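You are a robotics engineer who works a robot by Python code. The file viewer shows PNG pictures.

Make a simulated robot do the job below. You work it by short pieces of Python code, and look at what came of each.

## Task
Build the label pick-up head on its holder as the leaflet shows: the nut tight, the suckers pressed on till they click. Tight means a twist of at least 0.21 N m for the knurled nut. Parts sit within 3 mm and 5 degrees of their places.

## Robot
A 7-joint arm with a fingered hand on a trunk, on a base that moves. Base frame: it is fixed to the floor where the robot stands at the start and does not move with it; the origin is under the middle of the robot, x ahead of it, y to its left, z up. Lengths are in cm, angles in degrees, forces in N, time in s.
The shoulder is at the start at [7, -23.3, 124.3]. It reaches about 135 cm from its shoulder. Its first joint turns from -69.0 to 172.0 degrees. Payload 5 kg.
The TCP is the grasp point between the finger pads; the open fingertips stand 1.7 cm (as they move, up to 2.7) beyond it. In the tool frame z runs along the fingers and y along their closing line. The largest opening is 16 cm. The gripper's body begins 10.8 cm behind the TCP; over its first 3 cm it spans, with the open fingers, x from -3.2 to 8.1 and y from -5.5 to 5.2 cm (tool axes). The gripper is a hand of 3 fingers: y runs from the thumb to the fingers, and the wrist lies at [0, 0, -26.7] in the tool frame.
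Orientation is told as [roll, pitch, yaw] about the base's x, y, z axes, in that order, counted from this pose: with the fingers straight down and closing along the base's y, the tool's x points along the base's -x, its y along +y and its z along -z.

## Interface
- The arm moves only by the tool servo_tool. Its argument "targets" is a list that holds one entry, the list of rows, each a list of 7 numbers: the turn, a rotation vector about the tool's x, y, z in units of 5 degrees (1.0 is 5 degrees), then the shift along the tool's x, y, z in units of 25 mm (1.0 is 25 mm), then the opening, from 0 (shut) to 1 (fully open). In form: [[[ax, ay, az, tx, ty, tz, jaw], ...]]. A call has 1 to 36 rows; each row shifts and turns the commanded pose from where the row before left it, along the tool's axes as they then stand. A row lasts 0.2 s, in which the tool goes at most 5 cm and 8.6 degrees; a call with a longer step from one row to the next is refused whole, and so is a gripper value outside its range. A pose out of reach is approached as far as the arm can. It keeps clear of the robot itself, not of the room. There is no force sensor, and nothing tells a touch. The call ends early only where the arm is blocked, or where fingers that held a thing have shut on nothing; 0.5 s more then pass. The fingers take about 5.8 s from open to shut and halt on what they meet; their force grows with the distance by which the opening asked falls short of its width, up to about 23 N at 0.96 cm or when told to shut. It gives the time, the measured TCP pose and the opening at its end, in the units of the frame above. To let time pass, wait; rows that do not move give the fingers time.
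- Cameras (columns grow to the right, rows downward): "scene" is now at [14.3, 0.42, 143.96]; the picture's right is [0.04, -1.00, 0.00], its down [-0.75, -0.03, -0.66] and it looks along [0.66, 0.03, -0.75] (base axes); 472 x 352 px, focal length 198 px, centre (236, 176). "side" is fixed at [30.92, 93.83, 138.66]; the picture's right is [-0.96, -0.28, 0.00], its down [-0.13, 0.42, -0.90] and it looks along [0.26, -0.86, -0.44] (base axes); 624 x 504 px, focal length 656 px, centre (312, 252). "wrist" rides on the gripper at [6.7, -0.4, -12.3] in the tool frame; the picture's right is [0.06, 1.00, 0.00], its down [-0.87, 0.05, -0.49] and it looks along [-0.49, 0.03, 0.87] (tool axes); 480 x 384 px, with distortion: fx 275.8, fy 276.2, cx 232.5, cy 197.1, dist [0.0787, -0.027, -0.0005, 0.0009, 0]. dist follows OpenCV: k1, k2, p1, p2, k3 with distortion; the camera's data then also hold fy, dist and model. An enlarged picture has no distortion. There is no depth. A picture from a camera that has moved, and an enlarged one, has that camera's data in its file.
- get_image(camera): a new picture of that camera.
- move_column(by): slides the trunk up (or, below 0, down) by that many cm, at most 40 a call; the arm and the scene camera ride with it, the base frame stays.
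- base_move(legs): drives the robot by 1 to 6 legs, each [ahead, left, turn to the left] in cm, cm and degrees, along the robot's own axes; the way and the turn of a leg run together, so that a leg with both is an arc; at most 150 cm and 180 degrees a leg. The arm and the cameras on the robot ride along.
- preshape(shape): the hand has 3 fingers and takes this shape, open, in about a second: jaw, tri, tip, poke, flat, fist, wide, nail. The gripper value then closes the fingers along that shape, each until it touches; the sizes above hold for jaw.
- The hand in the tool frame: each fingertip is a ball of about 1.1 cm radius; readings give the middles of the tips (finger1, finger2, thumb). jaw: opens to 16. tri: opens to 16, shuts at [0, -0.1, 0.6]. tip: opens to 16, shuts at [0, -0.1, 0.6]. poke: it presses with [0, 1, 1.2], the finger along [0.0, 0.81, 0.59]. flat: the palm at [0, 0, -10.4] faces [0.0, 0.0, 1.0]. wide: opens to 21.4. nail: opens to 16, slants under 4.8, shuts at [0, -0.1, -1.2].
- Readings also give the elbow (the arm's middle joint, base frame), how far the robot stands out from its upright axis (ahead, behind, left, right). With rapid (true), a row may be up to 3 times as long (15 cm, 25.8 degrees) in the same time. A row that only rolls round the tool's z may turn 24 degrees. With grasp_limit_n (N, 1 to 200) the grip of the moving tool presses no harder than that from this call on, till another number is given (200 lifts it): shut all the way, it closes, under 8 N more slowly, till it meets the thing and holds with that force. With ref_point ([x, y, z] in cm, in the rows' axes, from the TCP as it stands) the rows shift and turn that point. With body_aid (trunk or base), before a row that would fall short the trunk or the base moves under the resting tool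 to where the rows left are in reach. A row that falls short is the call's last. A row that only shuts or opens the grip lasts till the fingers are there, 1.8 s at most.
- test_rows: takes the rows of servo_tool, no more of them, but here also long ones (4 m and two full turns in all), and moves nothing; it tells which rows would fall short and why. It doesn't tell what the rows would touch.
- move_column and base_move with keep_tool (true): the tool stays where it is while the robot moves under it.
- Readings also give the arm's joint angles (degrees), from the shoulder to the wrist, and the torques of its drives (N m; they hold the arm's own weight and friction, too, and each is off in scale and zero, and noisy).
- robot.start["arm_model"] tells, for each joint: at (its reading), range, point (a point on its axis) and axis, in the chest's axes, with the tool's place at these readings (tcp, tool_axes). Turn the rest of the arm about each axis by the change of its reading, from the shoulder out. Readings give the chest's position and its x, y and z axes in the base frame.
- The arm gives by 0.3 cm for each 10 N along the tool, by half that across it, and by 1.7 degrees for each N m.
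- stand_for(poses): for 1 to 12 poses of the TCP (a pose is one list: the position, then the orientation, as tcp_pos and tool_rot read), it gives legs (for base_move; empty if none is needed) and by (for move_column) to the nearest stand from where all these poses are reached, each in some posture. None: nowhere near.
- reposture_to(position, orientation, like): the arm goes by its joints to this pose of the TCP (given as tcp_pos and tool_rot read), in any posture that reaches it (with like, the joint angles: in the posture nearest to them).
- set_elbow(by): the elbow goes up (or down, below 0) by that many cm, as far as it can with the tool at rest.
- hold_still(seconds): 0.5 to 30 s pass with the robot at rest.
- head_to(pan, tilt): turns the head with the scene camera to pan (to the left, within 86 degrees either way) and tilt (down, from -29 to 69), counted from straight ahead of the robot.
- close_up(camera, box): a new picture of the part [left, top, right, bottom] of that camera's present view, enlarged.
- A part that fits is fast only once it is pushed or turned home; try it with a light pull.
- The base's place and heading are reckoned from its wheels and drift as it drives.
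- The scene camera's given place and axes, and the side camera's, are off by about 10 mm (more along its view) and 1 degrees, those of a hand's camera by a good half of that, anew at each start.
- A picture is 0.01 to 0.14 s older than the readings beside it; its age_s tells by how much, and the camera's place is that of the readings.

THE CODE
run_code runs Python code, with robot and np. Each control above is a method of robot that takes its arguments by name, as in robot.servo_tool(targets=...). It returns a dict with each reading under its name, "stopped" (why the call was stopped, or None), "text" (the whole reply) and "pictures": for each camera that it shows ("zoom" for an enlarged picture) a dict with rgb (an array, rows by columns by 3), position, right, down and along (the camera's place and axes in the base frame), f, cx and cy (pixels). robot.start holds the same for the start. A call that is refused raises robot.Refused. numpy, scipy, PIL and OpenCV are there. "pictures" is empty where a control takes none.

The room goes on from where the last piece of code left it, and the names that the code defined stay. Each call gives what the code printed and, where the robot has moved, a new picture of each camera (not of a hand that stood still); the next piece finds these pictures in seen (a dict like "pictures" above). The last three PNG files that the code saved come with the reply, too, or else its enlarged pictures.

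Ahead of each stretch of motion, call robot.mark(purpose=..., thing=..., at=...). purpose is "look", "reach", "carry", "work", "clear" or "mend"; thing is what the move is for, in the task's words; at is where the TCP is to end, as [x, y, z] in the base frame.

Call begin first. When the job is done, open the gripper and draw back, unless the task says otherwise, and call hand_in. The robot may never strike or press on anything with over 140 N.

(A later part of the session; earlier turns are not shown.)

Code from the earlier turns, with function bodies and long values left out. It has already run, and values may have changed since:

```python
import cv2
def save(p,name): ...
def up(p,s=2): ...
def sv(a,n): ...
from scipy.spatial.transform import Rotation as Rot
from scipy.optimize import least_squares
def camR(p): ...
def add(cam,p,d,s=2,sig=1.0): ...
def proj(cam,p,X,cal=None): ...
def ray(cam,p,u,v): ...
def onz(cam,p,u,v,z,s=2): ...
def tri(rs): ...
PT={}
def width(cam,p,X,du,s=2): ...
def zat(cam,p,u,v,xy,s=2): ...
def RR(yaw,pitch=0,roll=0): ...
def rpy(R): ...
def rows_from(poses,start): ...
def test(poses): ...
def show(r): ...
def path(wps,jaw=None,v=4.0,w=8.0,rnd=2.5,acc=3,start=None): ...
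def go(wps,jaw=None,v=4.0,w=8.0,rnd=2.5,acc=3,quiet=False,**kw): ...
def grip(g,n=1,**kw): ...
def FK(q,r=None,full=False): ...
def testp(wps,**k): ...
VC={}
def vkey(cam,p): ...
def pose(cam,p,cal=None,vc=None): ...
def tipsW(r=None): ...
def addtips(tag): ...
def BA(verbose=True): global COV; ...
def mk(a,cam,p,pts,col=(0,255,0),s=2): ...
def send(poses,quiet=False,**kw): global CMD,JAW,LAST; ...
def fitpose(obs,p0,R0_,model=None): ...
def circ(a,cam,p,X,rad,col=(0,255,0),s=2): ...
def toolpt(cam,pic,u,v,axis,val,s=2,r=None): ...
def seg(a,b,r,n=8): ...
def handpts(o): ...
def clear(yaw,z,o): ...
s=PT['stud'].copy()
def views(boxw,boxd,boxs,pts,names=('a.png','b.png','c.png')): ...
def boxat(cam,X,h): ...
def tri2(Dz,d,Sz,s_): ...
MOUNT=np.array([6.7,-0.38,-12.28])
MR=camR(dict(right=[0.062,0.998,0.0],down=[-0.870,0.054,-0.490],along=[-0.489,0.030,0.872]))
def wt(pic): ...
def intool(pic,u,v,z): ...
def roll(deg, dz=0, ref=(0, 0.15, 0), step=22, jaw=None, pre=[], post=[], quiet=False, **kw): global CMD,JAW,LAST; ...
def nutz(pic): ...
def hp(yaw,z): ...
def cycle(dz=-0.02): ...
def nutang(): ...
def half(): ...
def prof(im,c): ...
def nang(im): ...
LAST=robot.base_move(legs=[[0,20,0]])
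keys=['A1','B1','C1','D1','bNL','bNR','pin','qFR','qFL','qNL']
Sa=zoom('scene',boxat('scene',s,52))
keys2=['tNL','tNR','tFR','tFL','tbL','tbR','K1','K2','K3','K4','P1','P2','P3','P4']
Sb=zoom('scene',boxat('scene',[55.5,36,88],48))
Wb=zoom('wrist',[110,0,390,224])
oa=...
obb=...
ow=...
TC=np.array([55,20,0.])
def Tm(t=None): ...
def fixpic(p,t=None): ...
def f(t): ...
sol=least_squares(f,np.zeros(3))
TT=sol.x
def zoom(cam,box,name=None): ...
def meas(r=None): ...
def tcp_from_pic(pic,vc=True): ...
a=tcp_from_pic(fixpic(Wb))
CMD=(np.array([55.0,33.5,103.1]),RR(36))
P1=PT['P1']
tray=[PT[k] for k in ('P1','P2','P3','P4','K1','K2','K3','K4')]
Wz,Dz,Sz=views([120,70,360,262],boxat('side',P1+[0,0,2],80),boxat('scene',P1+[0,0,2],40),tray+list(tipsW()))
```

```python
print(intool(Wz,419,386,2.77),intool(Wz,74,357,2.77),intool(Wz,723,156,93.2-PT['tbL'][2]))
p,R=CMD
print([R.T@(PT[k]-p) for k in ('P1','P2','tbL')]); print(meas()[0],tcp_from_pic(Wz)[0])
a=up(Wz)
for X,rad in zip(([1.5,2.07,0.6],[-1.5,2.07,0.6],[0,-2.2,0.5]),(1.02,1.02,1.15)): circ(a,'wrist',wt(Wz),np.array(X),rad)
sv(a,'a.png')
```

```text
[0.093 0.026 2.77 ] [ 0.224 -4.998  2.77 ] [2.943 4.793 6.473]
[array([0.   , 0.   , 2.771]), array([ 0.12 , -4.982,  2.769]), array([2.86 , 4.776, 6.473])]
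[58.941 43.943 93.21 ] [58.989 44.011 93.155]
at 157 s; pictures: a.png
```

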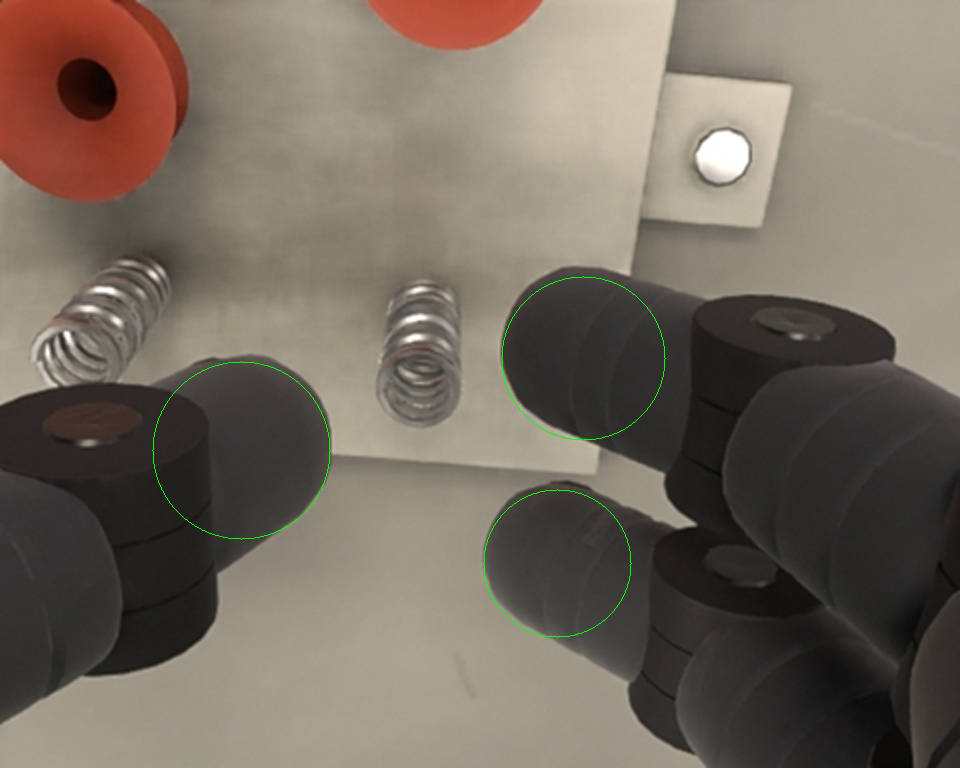

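```python
g=np.array([P1[0]+0.76,P1[1]+0.03,90.23])
robot.mark(purpose='reach',thing='spring',at=list(g))
r=go([(g+[0,0,1.6],0),(g,0)],v=0.8,acc=2,rnd=0.8)
Wa=zoom('wrist',[150,110,310,238])
r=grip(0.0,n=2,grasp_limit_n=6)
Wb=zoom('wrist',[150,110,310,238]);sv(np.hstack([up(Wa),up(Wb)]),'a.png')
_,Dz,Sz=views(None,boxat('side',P1,60),boxat('scene',P1,30),tray)
```

```text
t 158.7 tcp [59.72, 43.67, 90.07] [-0.2, 0.0, 0.3] gap 2.09 stopped None
 tips [[1.46, 2.06, 0.67], [-1.54, 2.1, 0.53], [0.08, -2.22, 0.55]]
 q [108.1, -3.8, -107.2, 101.8, -68.7, 13.8, 105.3] tau [44.99, 3.4, 18.88, -0.8, -0.18, -0.16, 0.05] chest [0.62, 19.04, 124.13]
 cmd [59.622 43.904 90.23 ] [0. 0. 0.]
t 160.3 tcp [59.72, 43.71, 90.1] [-0.1, 0.0, 0.3] gap 0.28 stopped None
 tips [[1.45, 1.39, 0.69], [-1.53, 0.69, 0.52], [0.0, -1.25, 0.52]]
 q [108.1, -3.8, -107.1, 101.8, -68.7, 13.8, 105.3] tau [45.41, 4.05, 18.36, -1.32, -0.25, -0.04, 0.15] chest [0.63, 19.03, 124.13]
 cmd [59.622 43.904 90.23 ] [0. 0. 0.]
at 160 s; pictures: scene, wrist, side, a.png, b.png, c.png
```

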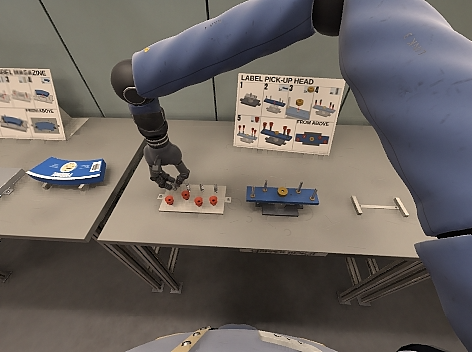

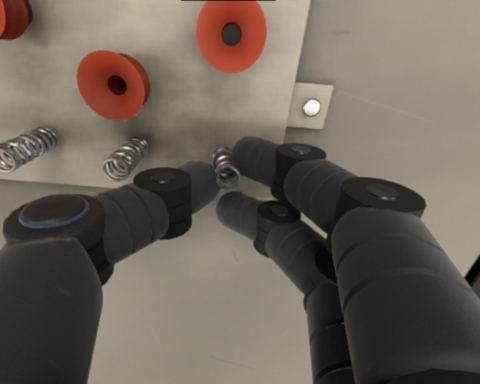

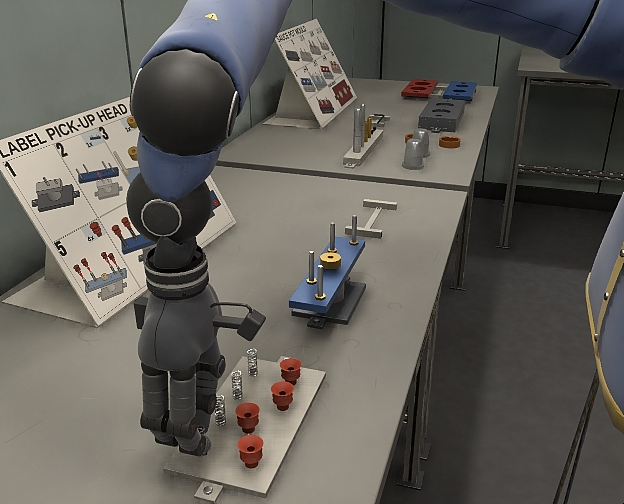

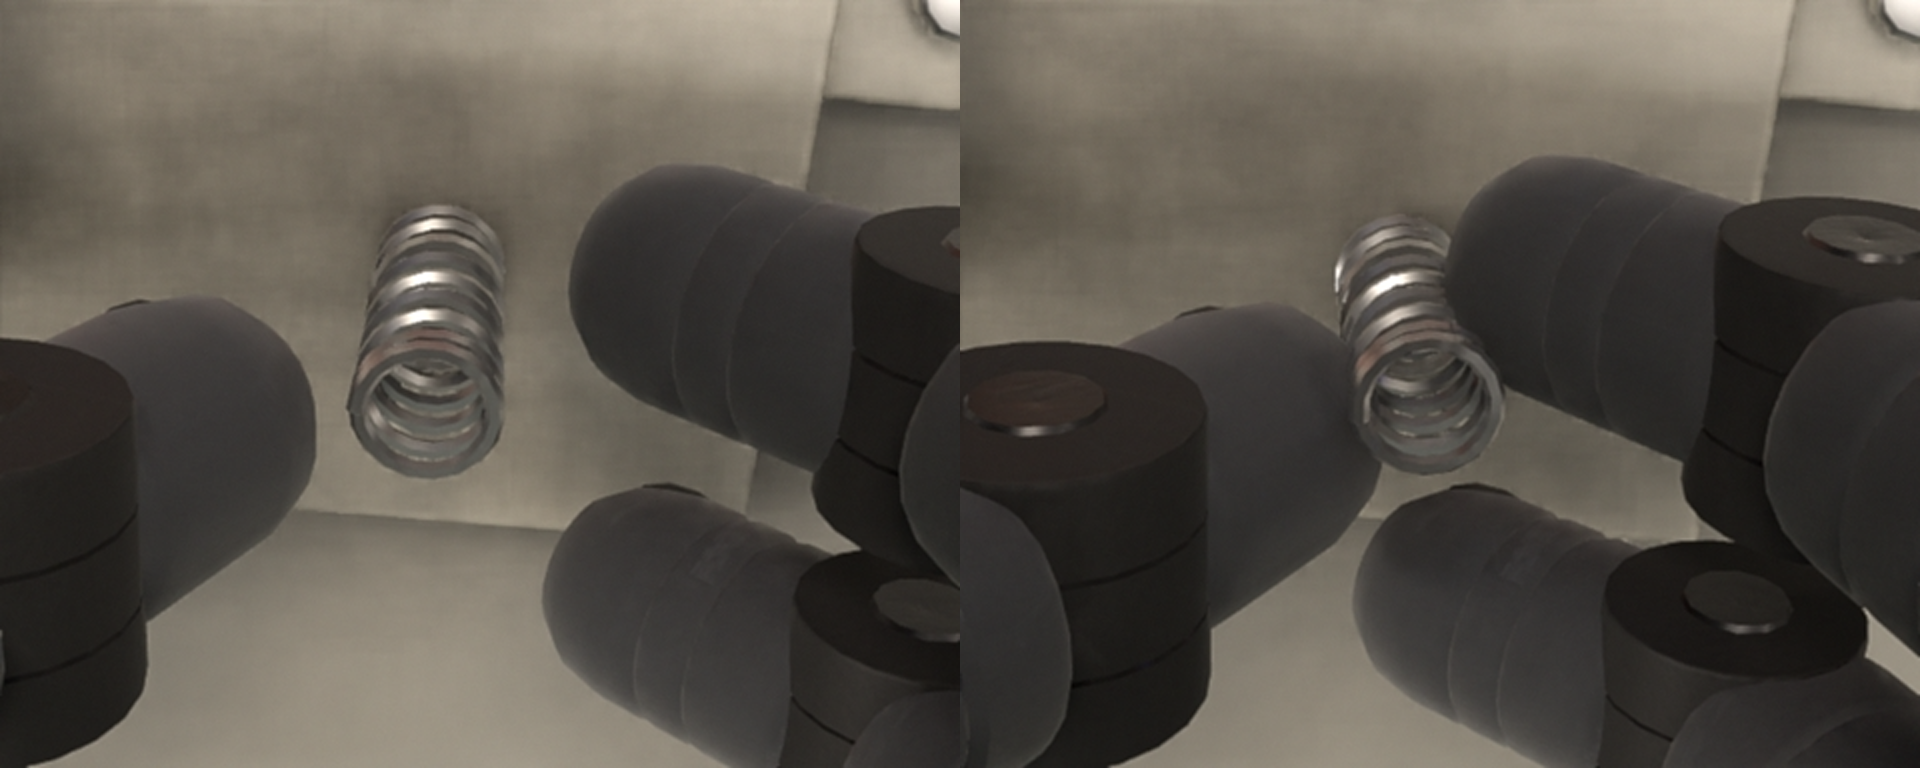

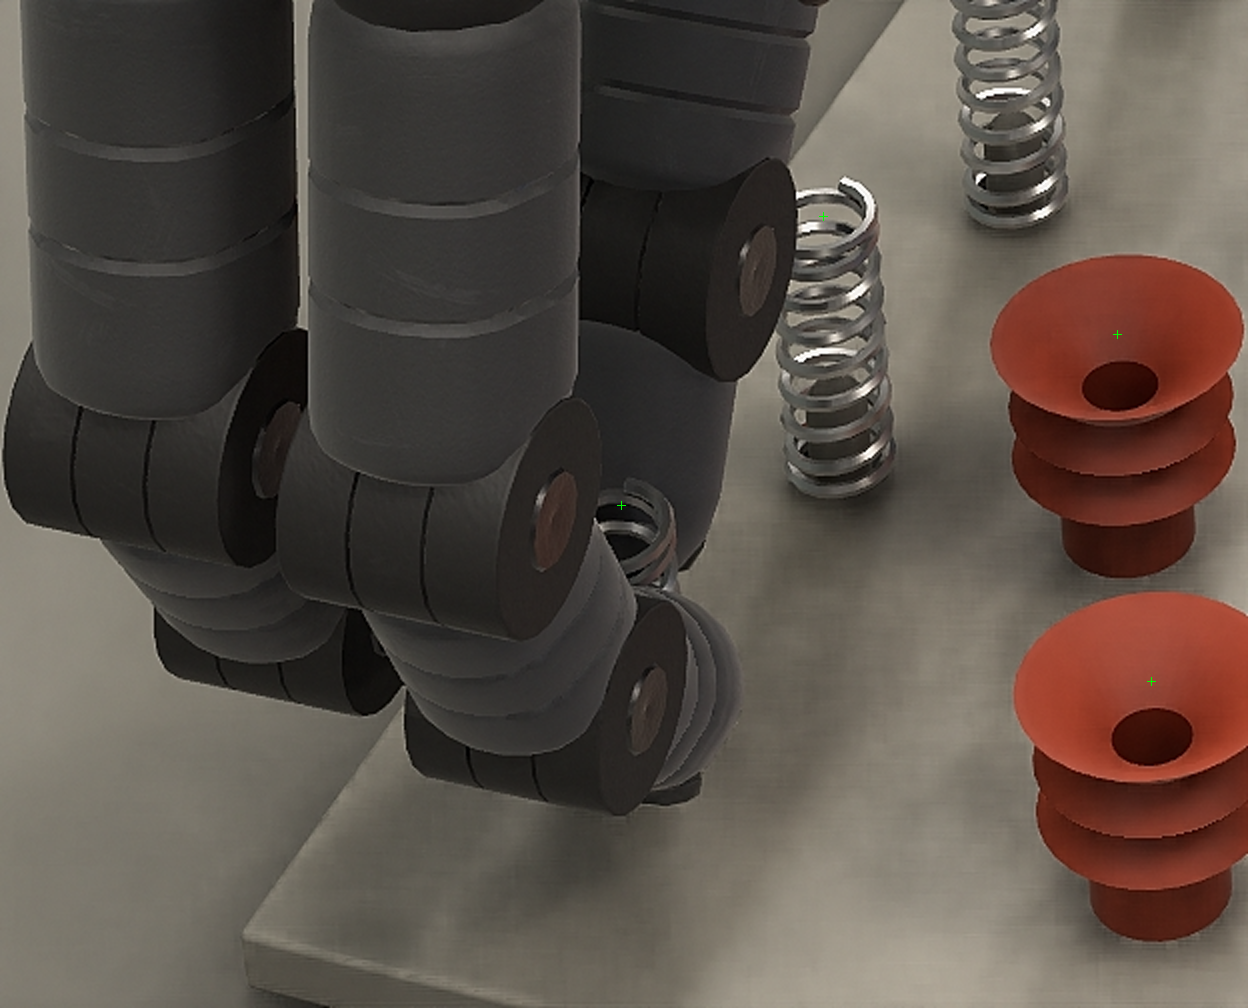

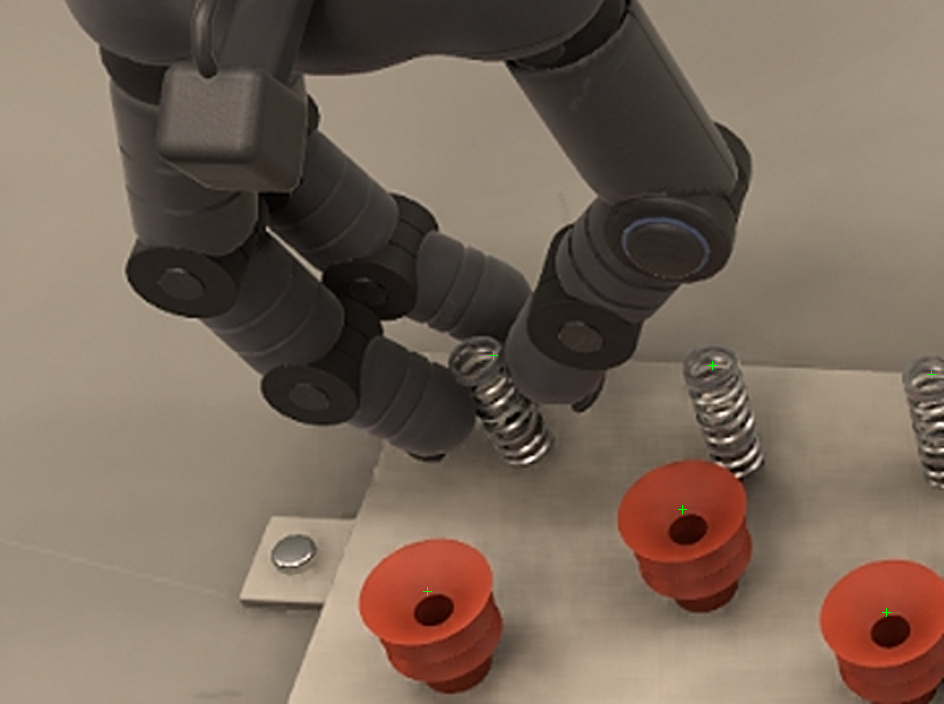

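```python
A1=PT['A1']
robot.mark(purpose='carry',thing='spring',at=[A1[0]+0.8,A1[1],98.5])
r=go([(CMD[0]+[0,0.1,2.4],0)],v=0.6,acc=2)
Wz,Dz,Sz=views([150,110,310,238],boxat('side',P1+[0,0,1],50),boxat('scene',P1+[0,0,1],24),[])
```

```text
t 162.0 tcp [59.64, 43.9, 92.61] [-0.1, 0.0, 0.3] gap 0.33 stopped None
 tips [[1.56, 1.3, 0.74], [-1.53, 0.69, 0.52], [0.0, -1.25, 0.52]]
 q [109.8, -3.6, -106.1, 102.0, -69.2, 15.6, 105.5] tau [43.8, 4.53, 18.13, -1.71, -0.38, -0.03, 0.13] chest [0.66, 18.92, 124.35]
 cmd [59.622 44.004 92.63 ] [0. 0. 0.]
at 162 s; pictures: scene, wrist, side, a.png, b.png, c.png
```

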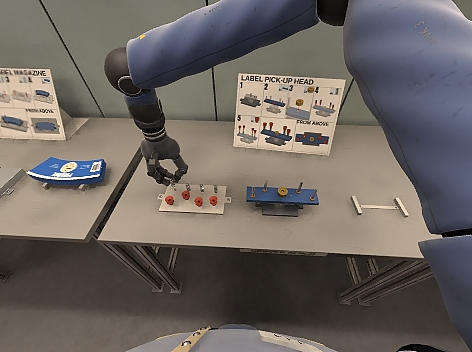

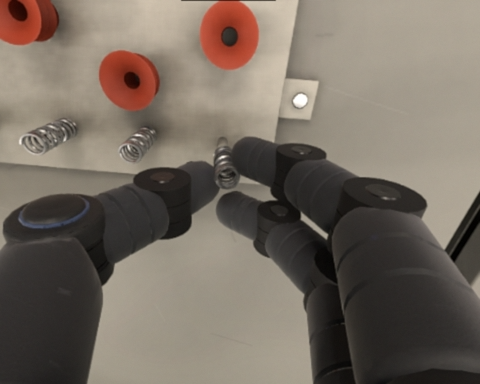

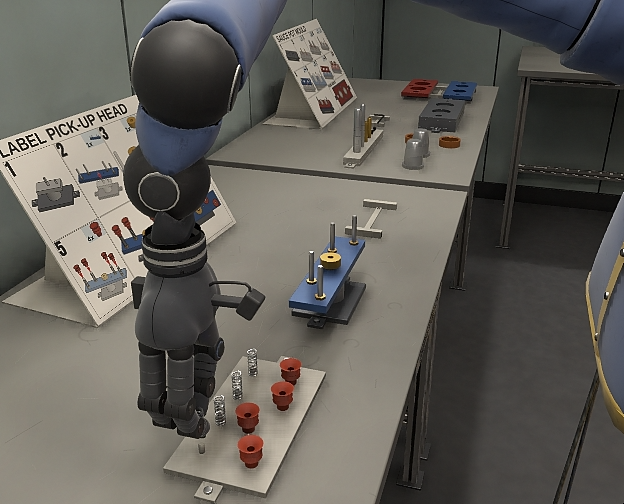

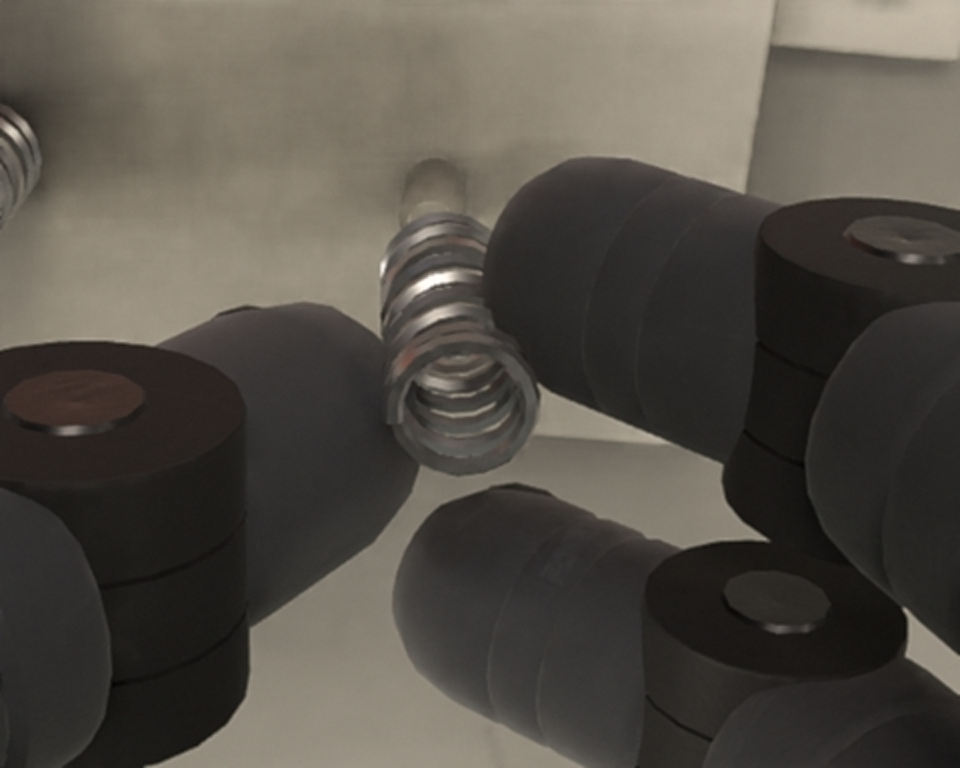

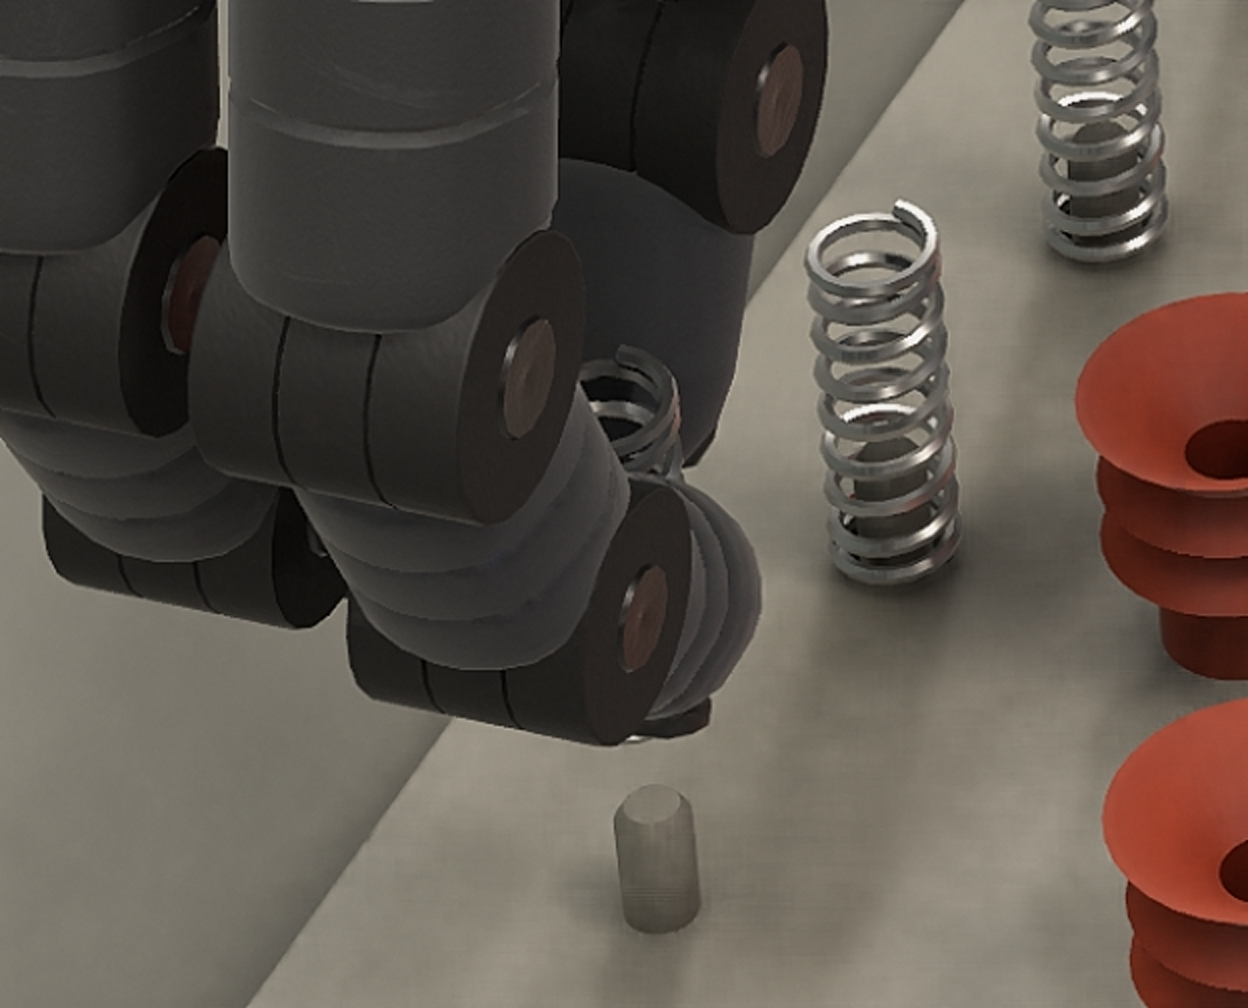

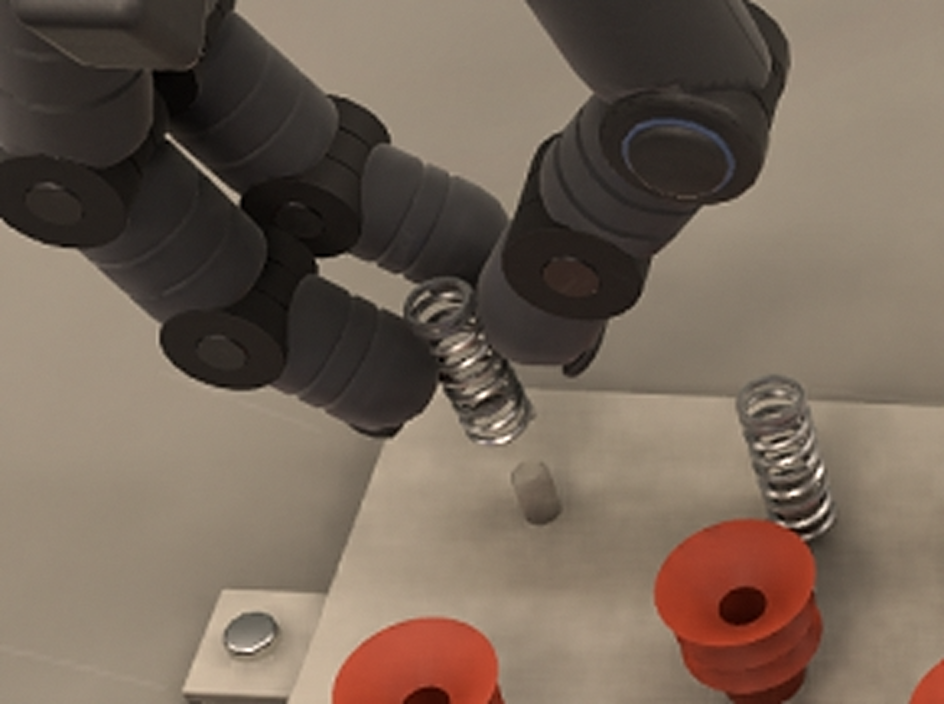

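```python
print('before',intool(Wa,426,413,-0.25),intool(Wa,439,265,3.2))
top=intool(Wz,463,408,-0.28);bot=intool(Wz,444,272,3.17);print(top,bot)
def upright(top,bot,yaw):
    a=(bot-top)/np.linalg.norm(bot-top);R=RR(yaw);d=R@a
    ax_=np.cross(d,[0,0,-1]);return Rot.from_rotvec(ax_/np.linalg.norm(ax_)*np.arcsin(np.linalg.norm(ax_))).as_matrix()@R
Ru=upright(top,bot,0);print(rpy(Ru))
OFF=np.array([0.06,0.1,-0.06])
t=A1+[0,0,0.7]-Ru@bot-OFF
r=go([([59.3,42,98],RR(0,0,1)),([55,24,104.5],RR(0,0,3)),(t+[0,0,2.8],Ru),(t,Ru)],v=3,rnd=3,acc=4)
def axis(X): return [X+[0,0,h] for h in (0,0.7,2,4.2)]
bD=boxat('side',A1+[0,0,1],30);bS=boxat('scene',A1+[0,0,1],22)
Wz,Dz,Sz=views([150,110,310,238],bD,bS,axis(A1))
```

```text
before [ 0.734 -0.083 -0.25 ] [ 0.731 -0.095  3.2  ]
[ 0.812  0.213 -0.28 ] [ 0.672 -0.042  3.17 ]
[4.234 2.318 0.086]
t 167.7 tcp [53.22, -3.34, 101.14] [4.2, 2.4, 0.2] gap 0.33 stopped None
 tips [[1.56, 1.3, 0.74], [-1.43, 0.66, 0.42], [0.0, -1.25, 0.52]]
 q [127.5, 49.7, -117.2, 135.9, -71.0, 20.8, 84.2] tau [31.41, -15.22, 15.92, -1.88, 0.0, -0.07, 0.13] chest [0.53, 18.55, 124.11]
 cmd [ 53.249  -3.074 101.214] [4.234 2.318 0.086]
at 168 s; pictures: scene, wrist, side, a.png, b.png, c.png
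```

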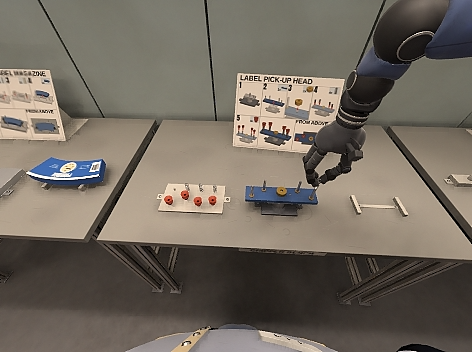

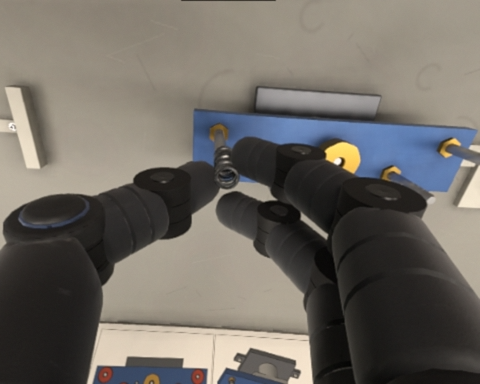

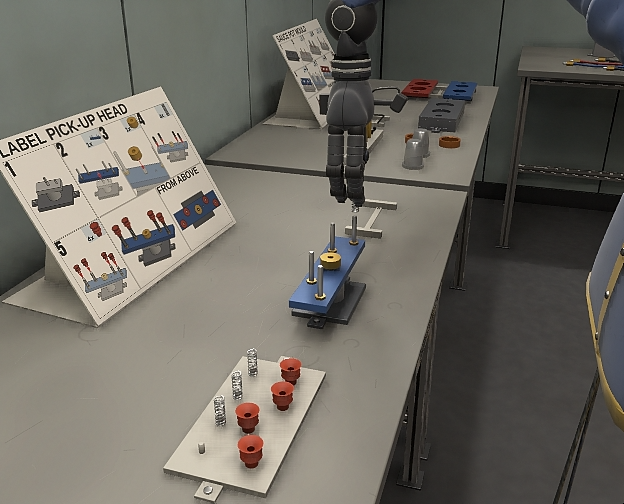

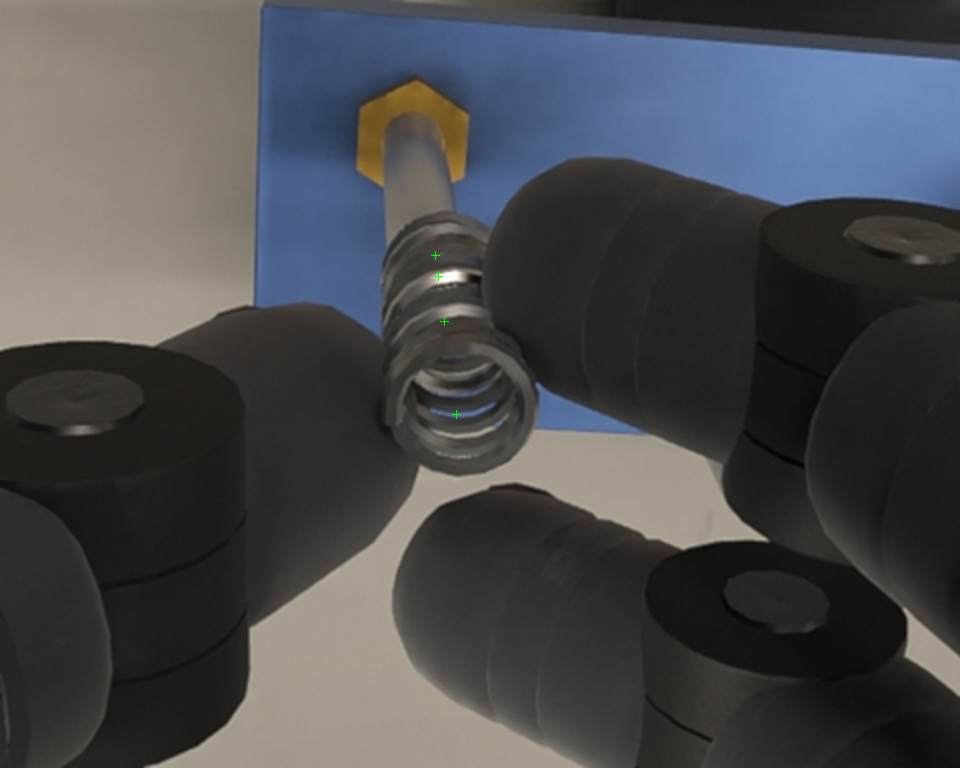

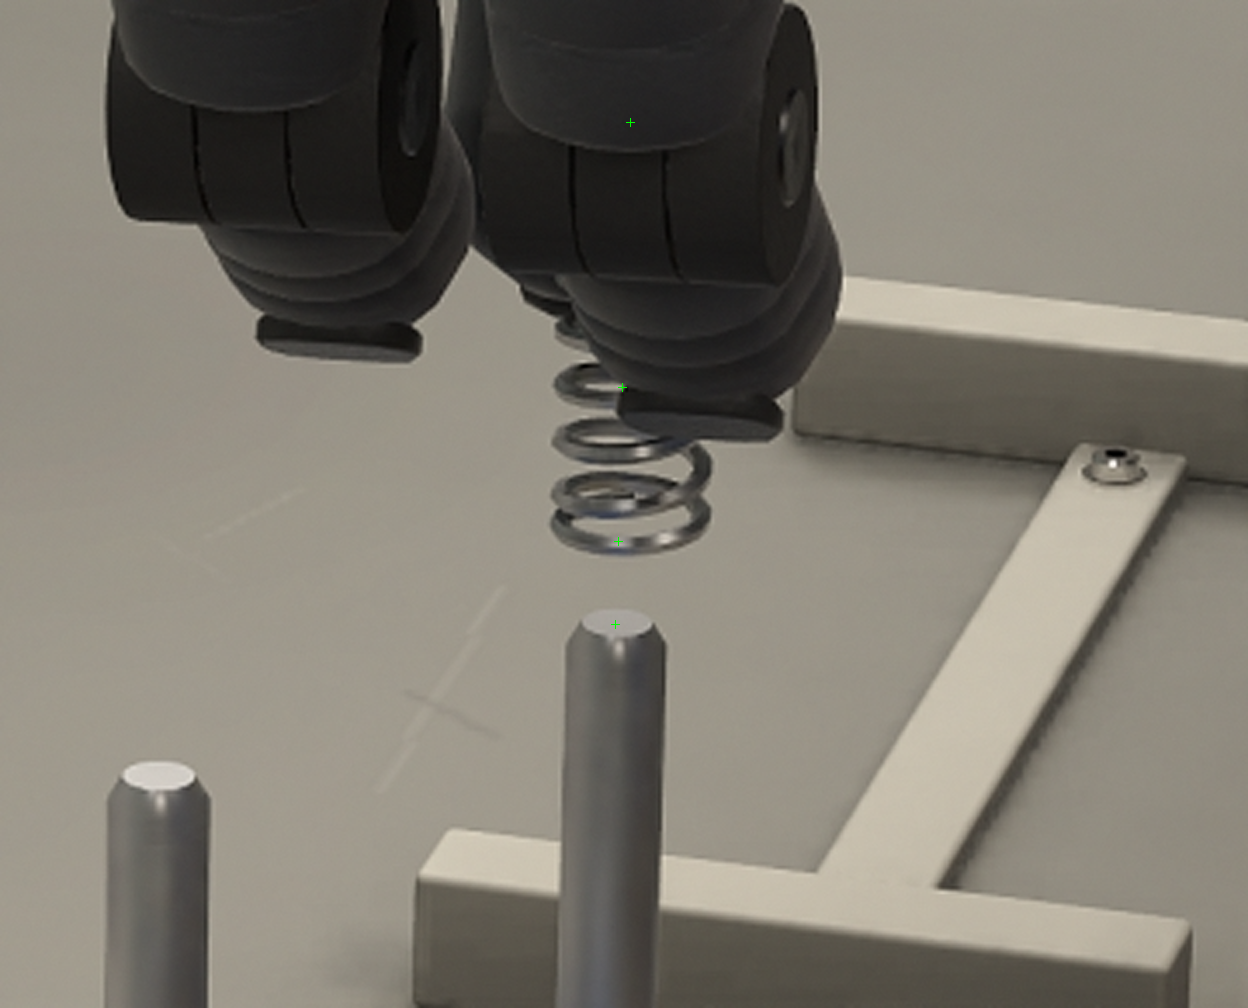

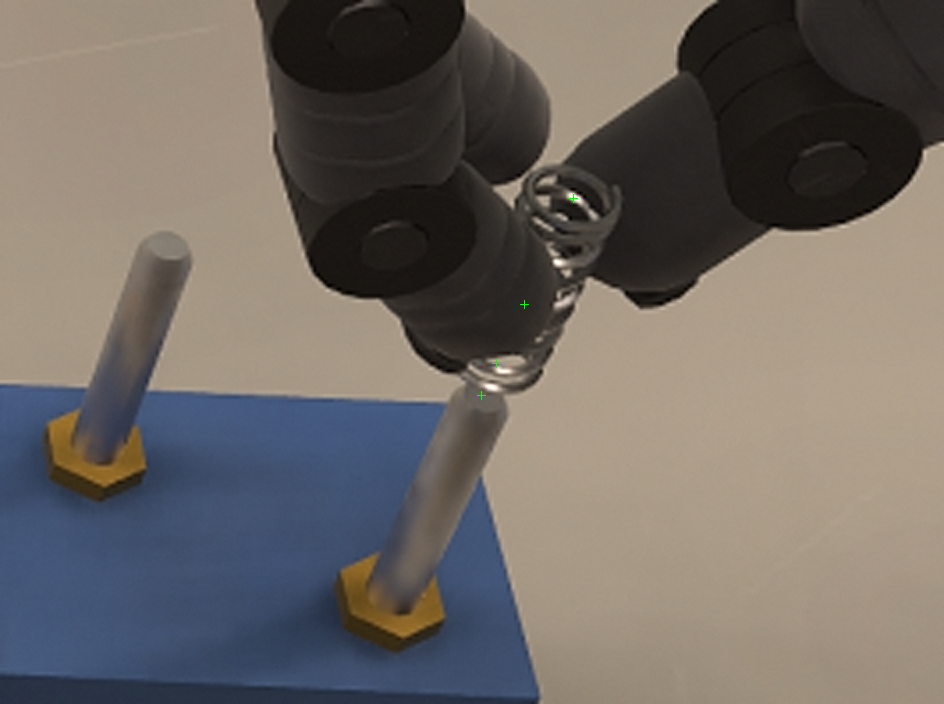

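```python
def ring(a,cam,pic,C,rad,axis=(0,0,1),col=(0,255,0),s=2):
    ax_=np.array(axis,float);ax_/=np.linalg.norm(ax_);e1=np.cross(ax_,[1,0,0]);e1/=np.linalg.norm(e1);e2=np.cross(ax_,e1)
    th=np.linspace(0,2*np.pi,48)[:,None];uv=s*proj(cam,pic,np.array(C)+rad*(np.cos(th)*e1+np.sin(th)*e2))-0.5
    cv2.polylines(a,[np.round(uv*16).astype(np.int32)],True,col,1,cv2.LINE_AA,4);return a
a=up(Sz);b=up(Dz)
for im,cam,pic in ((a,'scene',Sz),(b,'side',Dz)):
    for k in ('A1','B1'):
        ring(im,cam,pic,PT[k],0.28,col=(255,0,0));ring(im,cam,pic,PT[k]-[0,0,4.65],0.39,col=(255,0,0))
    for h in (0.9,4.25): ring(im,cam,pic,A1+[-0.1,0,h],0.62)
sv(cv2.resize(a[130:670,300:700],None,fx=2,fy=2,interpolation=cv2.INTER_CUBIC),'a.png');sv(b,'b.png')
w=up(Wz)
for X in (top,bot): ring(w,'wrist',wt(Wz),X,0.62,bot-top)
ad=(bot-top)/np.linalg.norm(bot-top)
for h in (0.9,3,5.55): ring(w,'wrist',wt(Wz),bot+ad*h,0.39,ad,col=(255,0,0))
sv(cv2.resize(w[40:500,250:650],None,fx=2,fy=2,interpolation=cv2.INTER_CUBIC),'c.png')
```

```text
at 168 s; pictures: a.png, b.png, c.png
```

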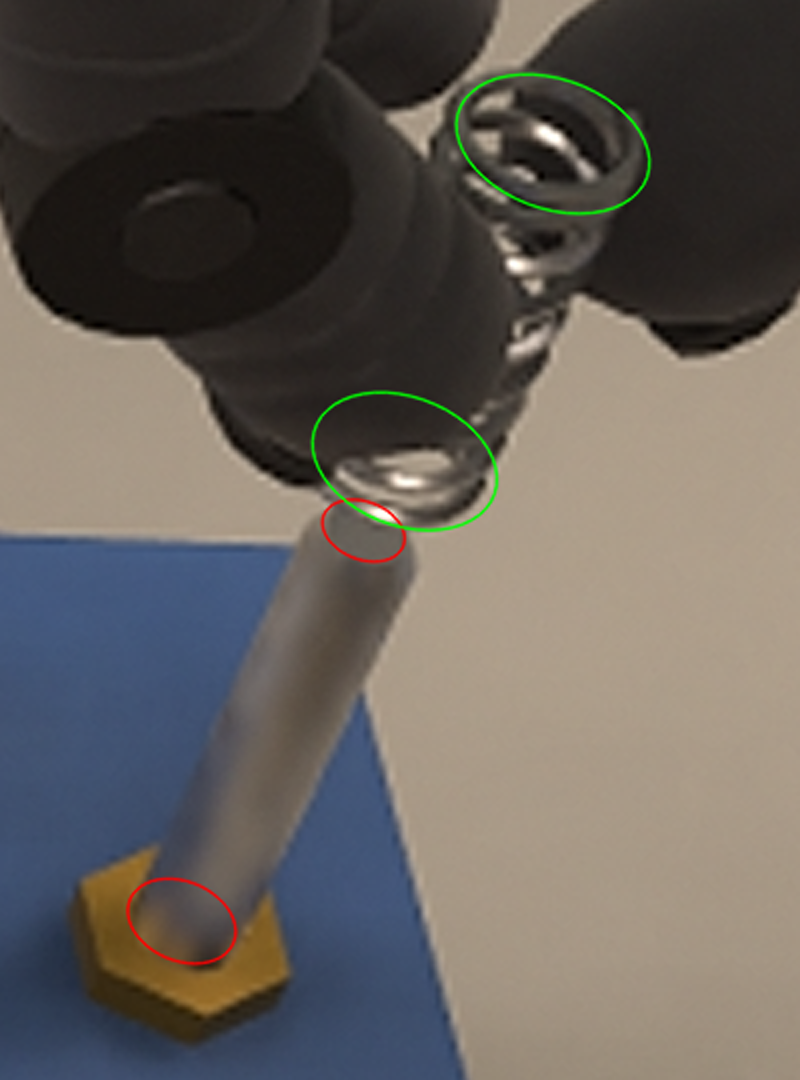

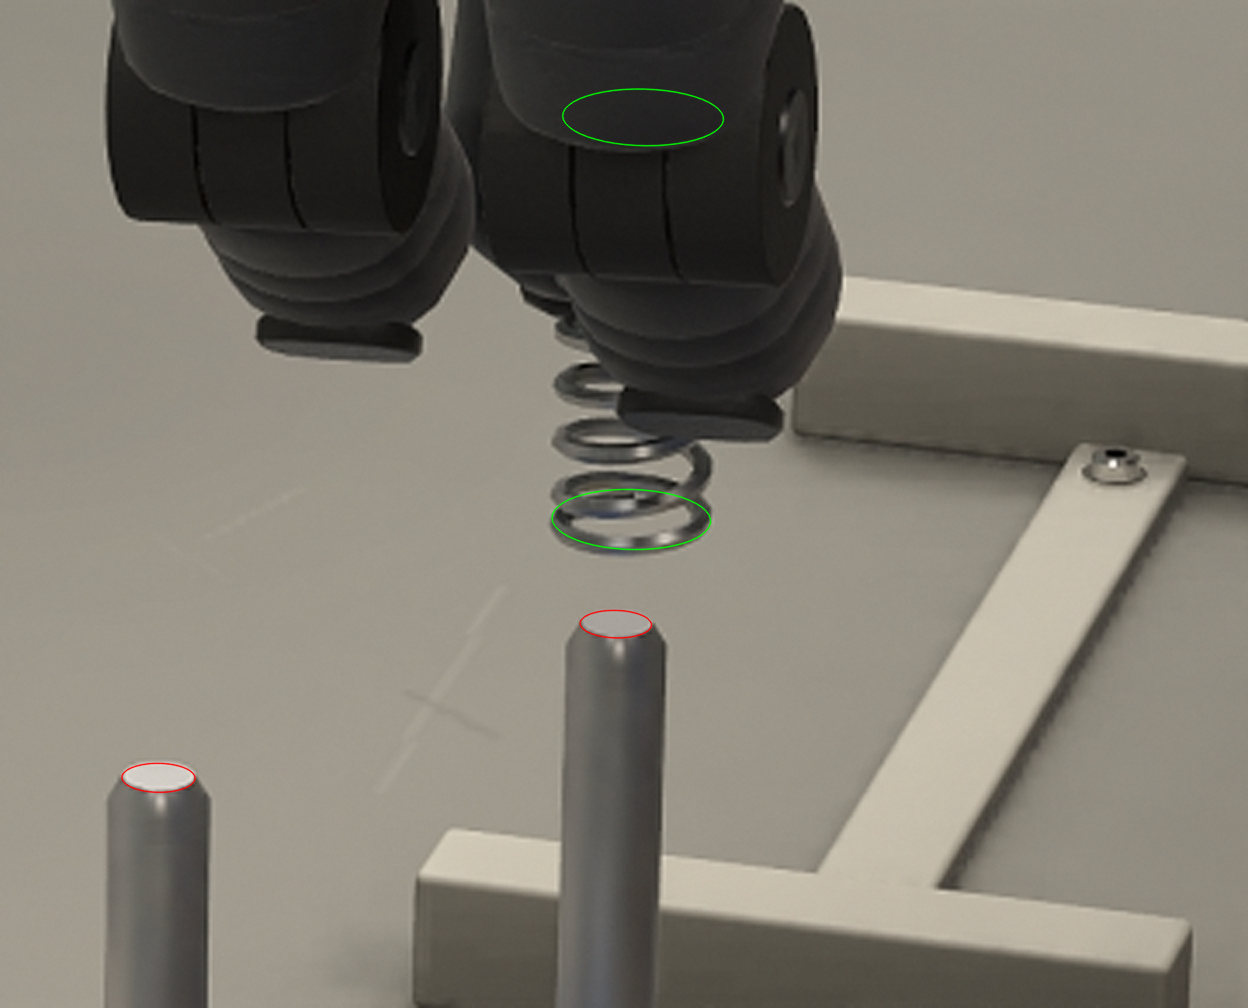

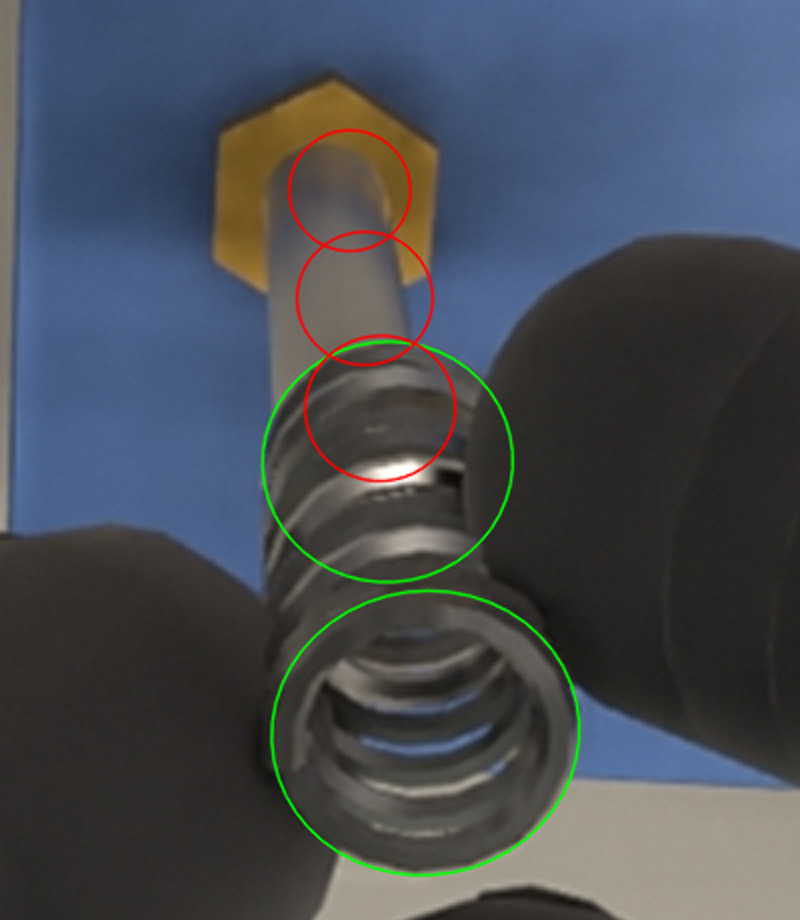

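```python
def down(d,dz,v=0.25,**kw):
    p,R=CMD;d=np.array([d[0],d[1],0.]);return go([(p+d+[0,0,dz*0.4],R),(p+d+[0,0,dz],R)],v=v,acc=1,rnd=0.1,**kw)
def look3(X,top,bot,rad=0.62,gap=0.0,L=3.4):
    global Wz,Dz,Sz
    Wz=zoom('wrist',[150,110,310,238]);Dz=zoom('side',boxat('side',X+[0,0,1],30));Sz=zoom('scene',boxat('scene',X+[0,0,1],22))
    a=up(Sz);b=up(Dz);w=up(Wz)
    for im,cam,pic in ((a,'scene',Sz),(b,'side',Dz)):
        ring(im,cam,pic,X,0.28,col=(255,0,255));ring(im,cam,pic,X-[0,0,4.65],0.39,col=(255,0,255))
        for h in (gap,gap+L): ring(im,cam,pic,X+[0,0,h],rad)
    ad=(bot-top)/np.linalg.norm(bot-top)
    for Y in (top,bot): ring(w,'wrist',wt(Wz),Y,rad,ad)
    for h in (gap+2,gap+4.65): ring(w,'wrist',wt(Wz),bot+ad*h,0.39,ad,col=(255,0,255))
    f_=lambda im,k:cv2.resize(im,None,fx=k,fy=k,interpolation=cv2.INTER_CUBIC)
    sv(np.hstack([f_(w[30:530,310:590],2),b[4:1004,430:830],f_(a[150:650,340:660],2)]),'a.png')
    print('px/cm wrist',2*2*Wz['f']/((bot-MOUNT)@MR[:,2]),'side',1/width('side',Dz,X,1),'scene',2/width('scene',Sz,X,1))
r=down((0.13,-0.14),-0.85)
look3(A1,top,bot)
```

```text
t 169.2 tcp [53.56, -3.18, 100.4] [4.2, 2.4, 0.2] gap 0.33 stopped None
 tips [[1.56, 1.3, 0.74], [-1.43, 0.66, 0.42], [0.0, -1.25, 0.52]]
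 q [126.6, 49.6, -117.4, 135.7, -70.8, 19.8, 83.9] tau [30.79, -14.36, 15.17, -2.15, -0.02, -0.14, 0.06] chest [0.53, 18.55, 124.11]
 cmd [ 53.379  -3.214 100.364] [4.234 2.318 0.086]
px/cm wrist 202.86468531587275 side 127.18423730339178 scene 141.59495101760143
at 169 s; pictures: scene, wrist, side, a.png
```

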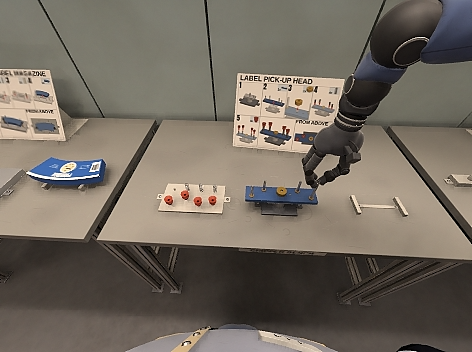

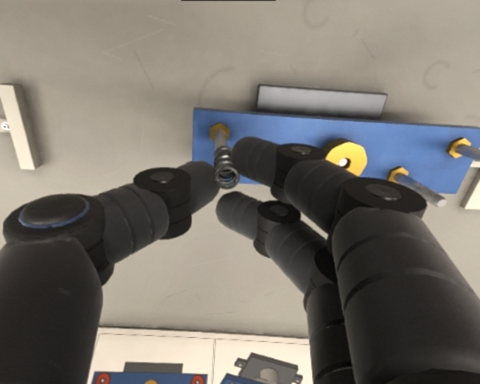

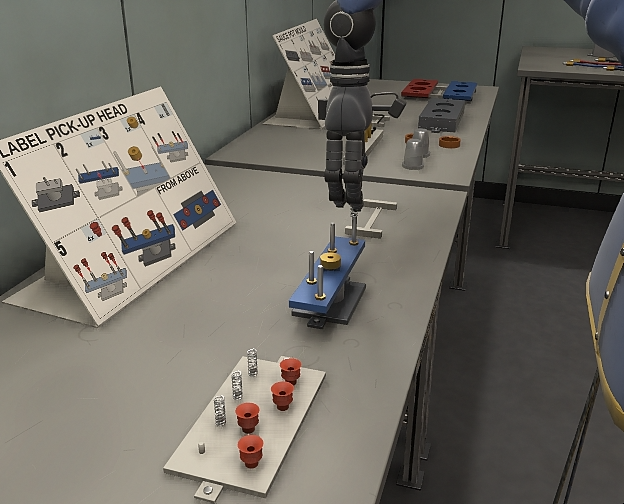

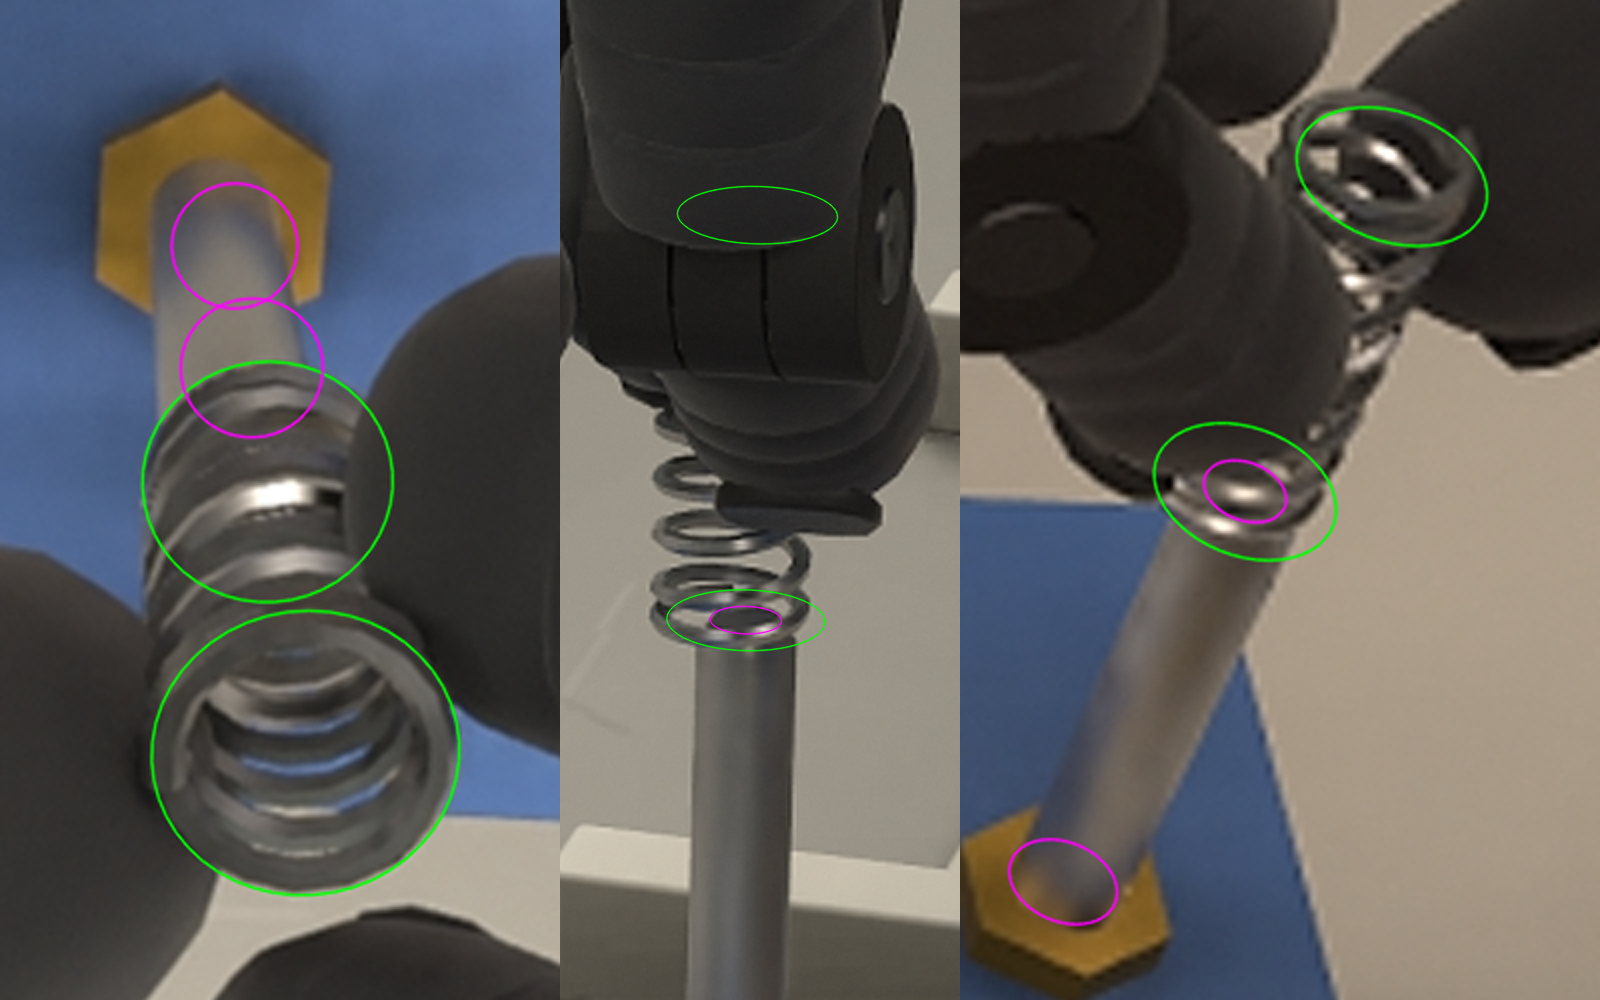

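```python
p,R=CMD
r=send([(p+[-0.08,-0.10,0],R,0),(p+[-0.08,-0.10,-0.05],R,0),(p+[-0.08,-0.10,-0.25],R,0),(p+[-0.08,-0.10,-0.45],R,0)])
look3(A1,top,bot,gap=-0.35)
```

```text
t 170.4 tcp [53.43, -3.57, 100.0] [4.2, 2.4, 0.2] gap 0.33 stopped None
 tips [[1.56, 1.3, 0.74], [-1.43, 0.66, 0.42], [0.0, -1.25, 0.52]]
 q [126.1, 49.9, -117.6, 135.8, -70.8, 19.2, 83.8] tau [31.5, -14.6, 15.9, -1.86, 0.01, -0.12, 0.13] chest [0.53, 18.54, 124.11]
 cmd [53.299 -3.314 99.914] [4.234 2.318 0.086]
px/cm wrist 202.86468531587275 side 127.18423730339178 scene 141.58056490538644
at 170 s; pictures: scene, wrist, side, a.png
```

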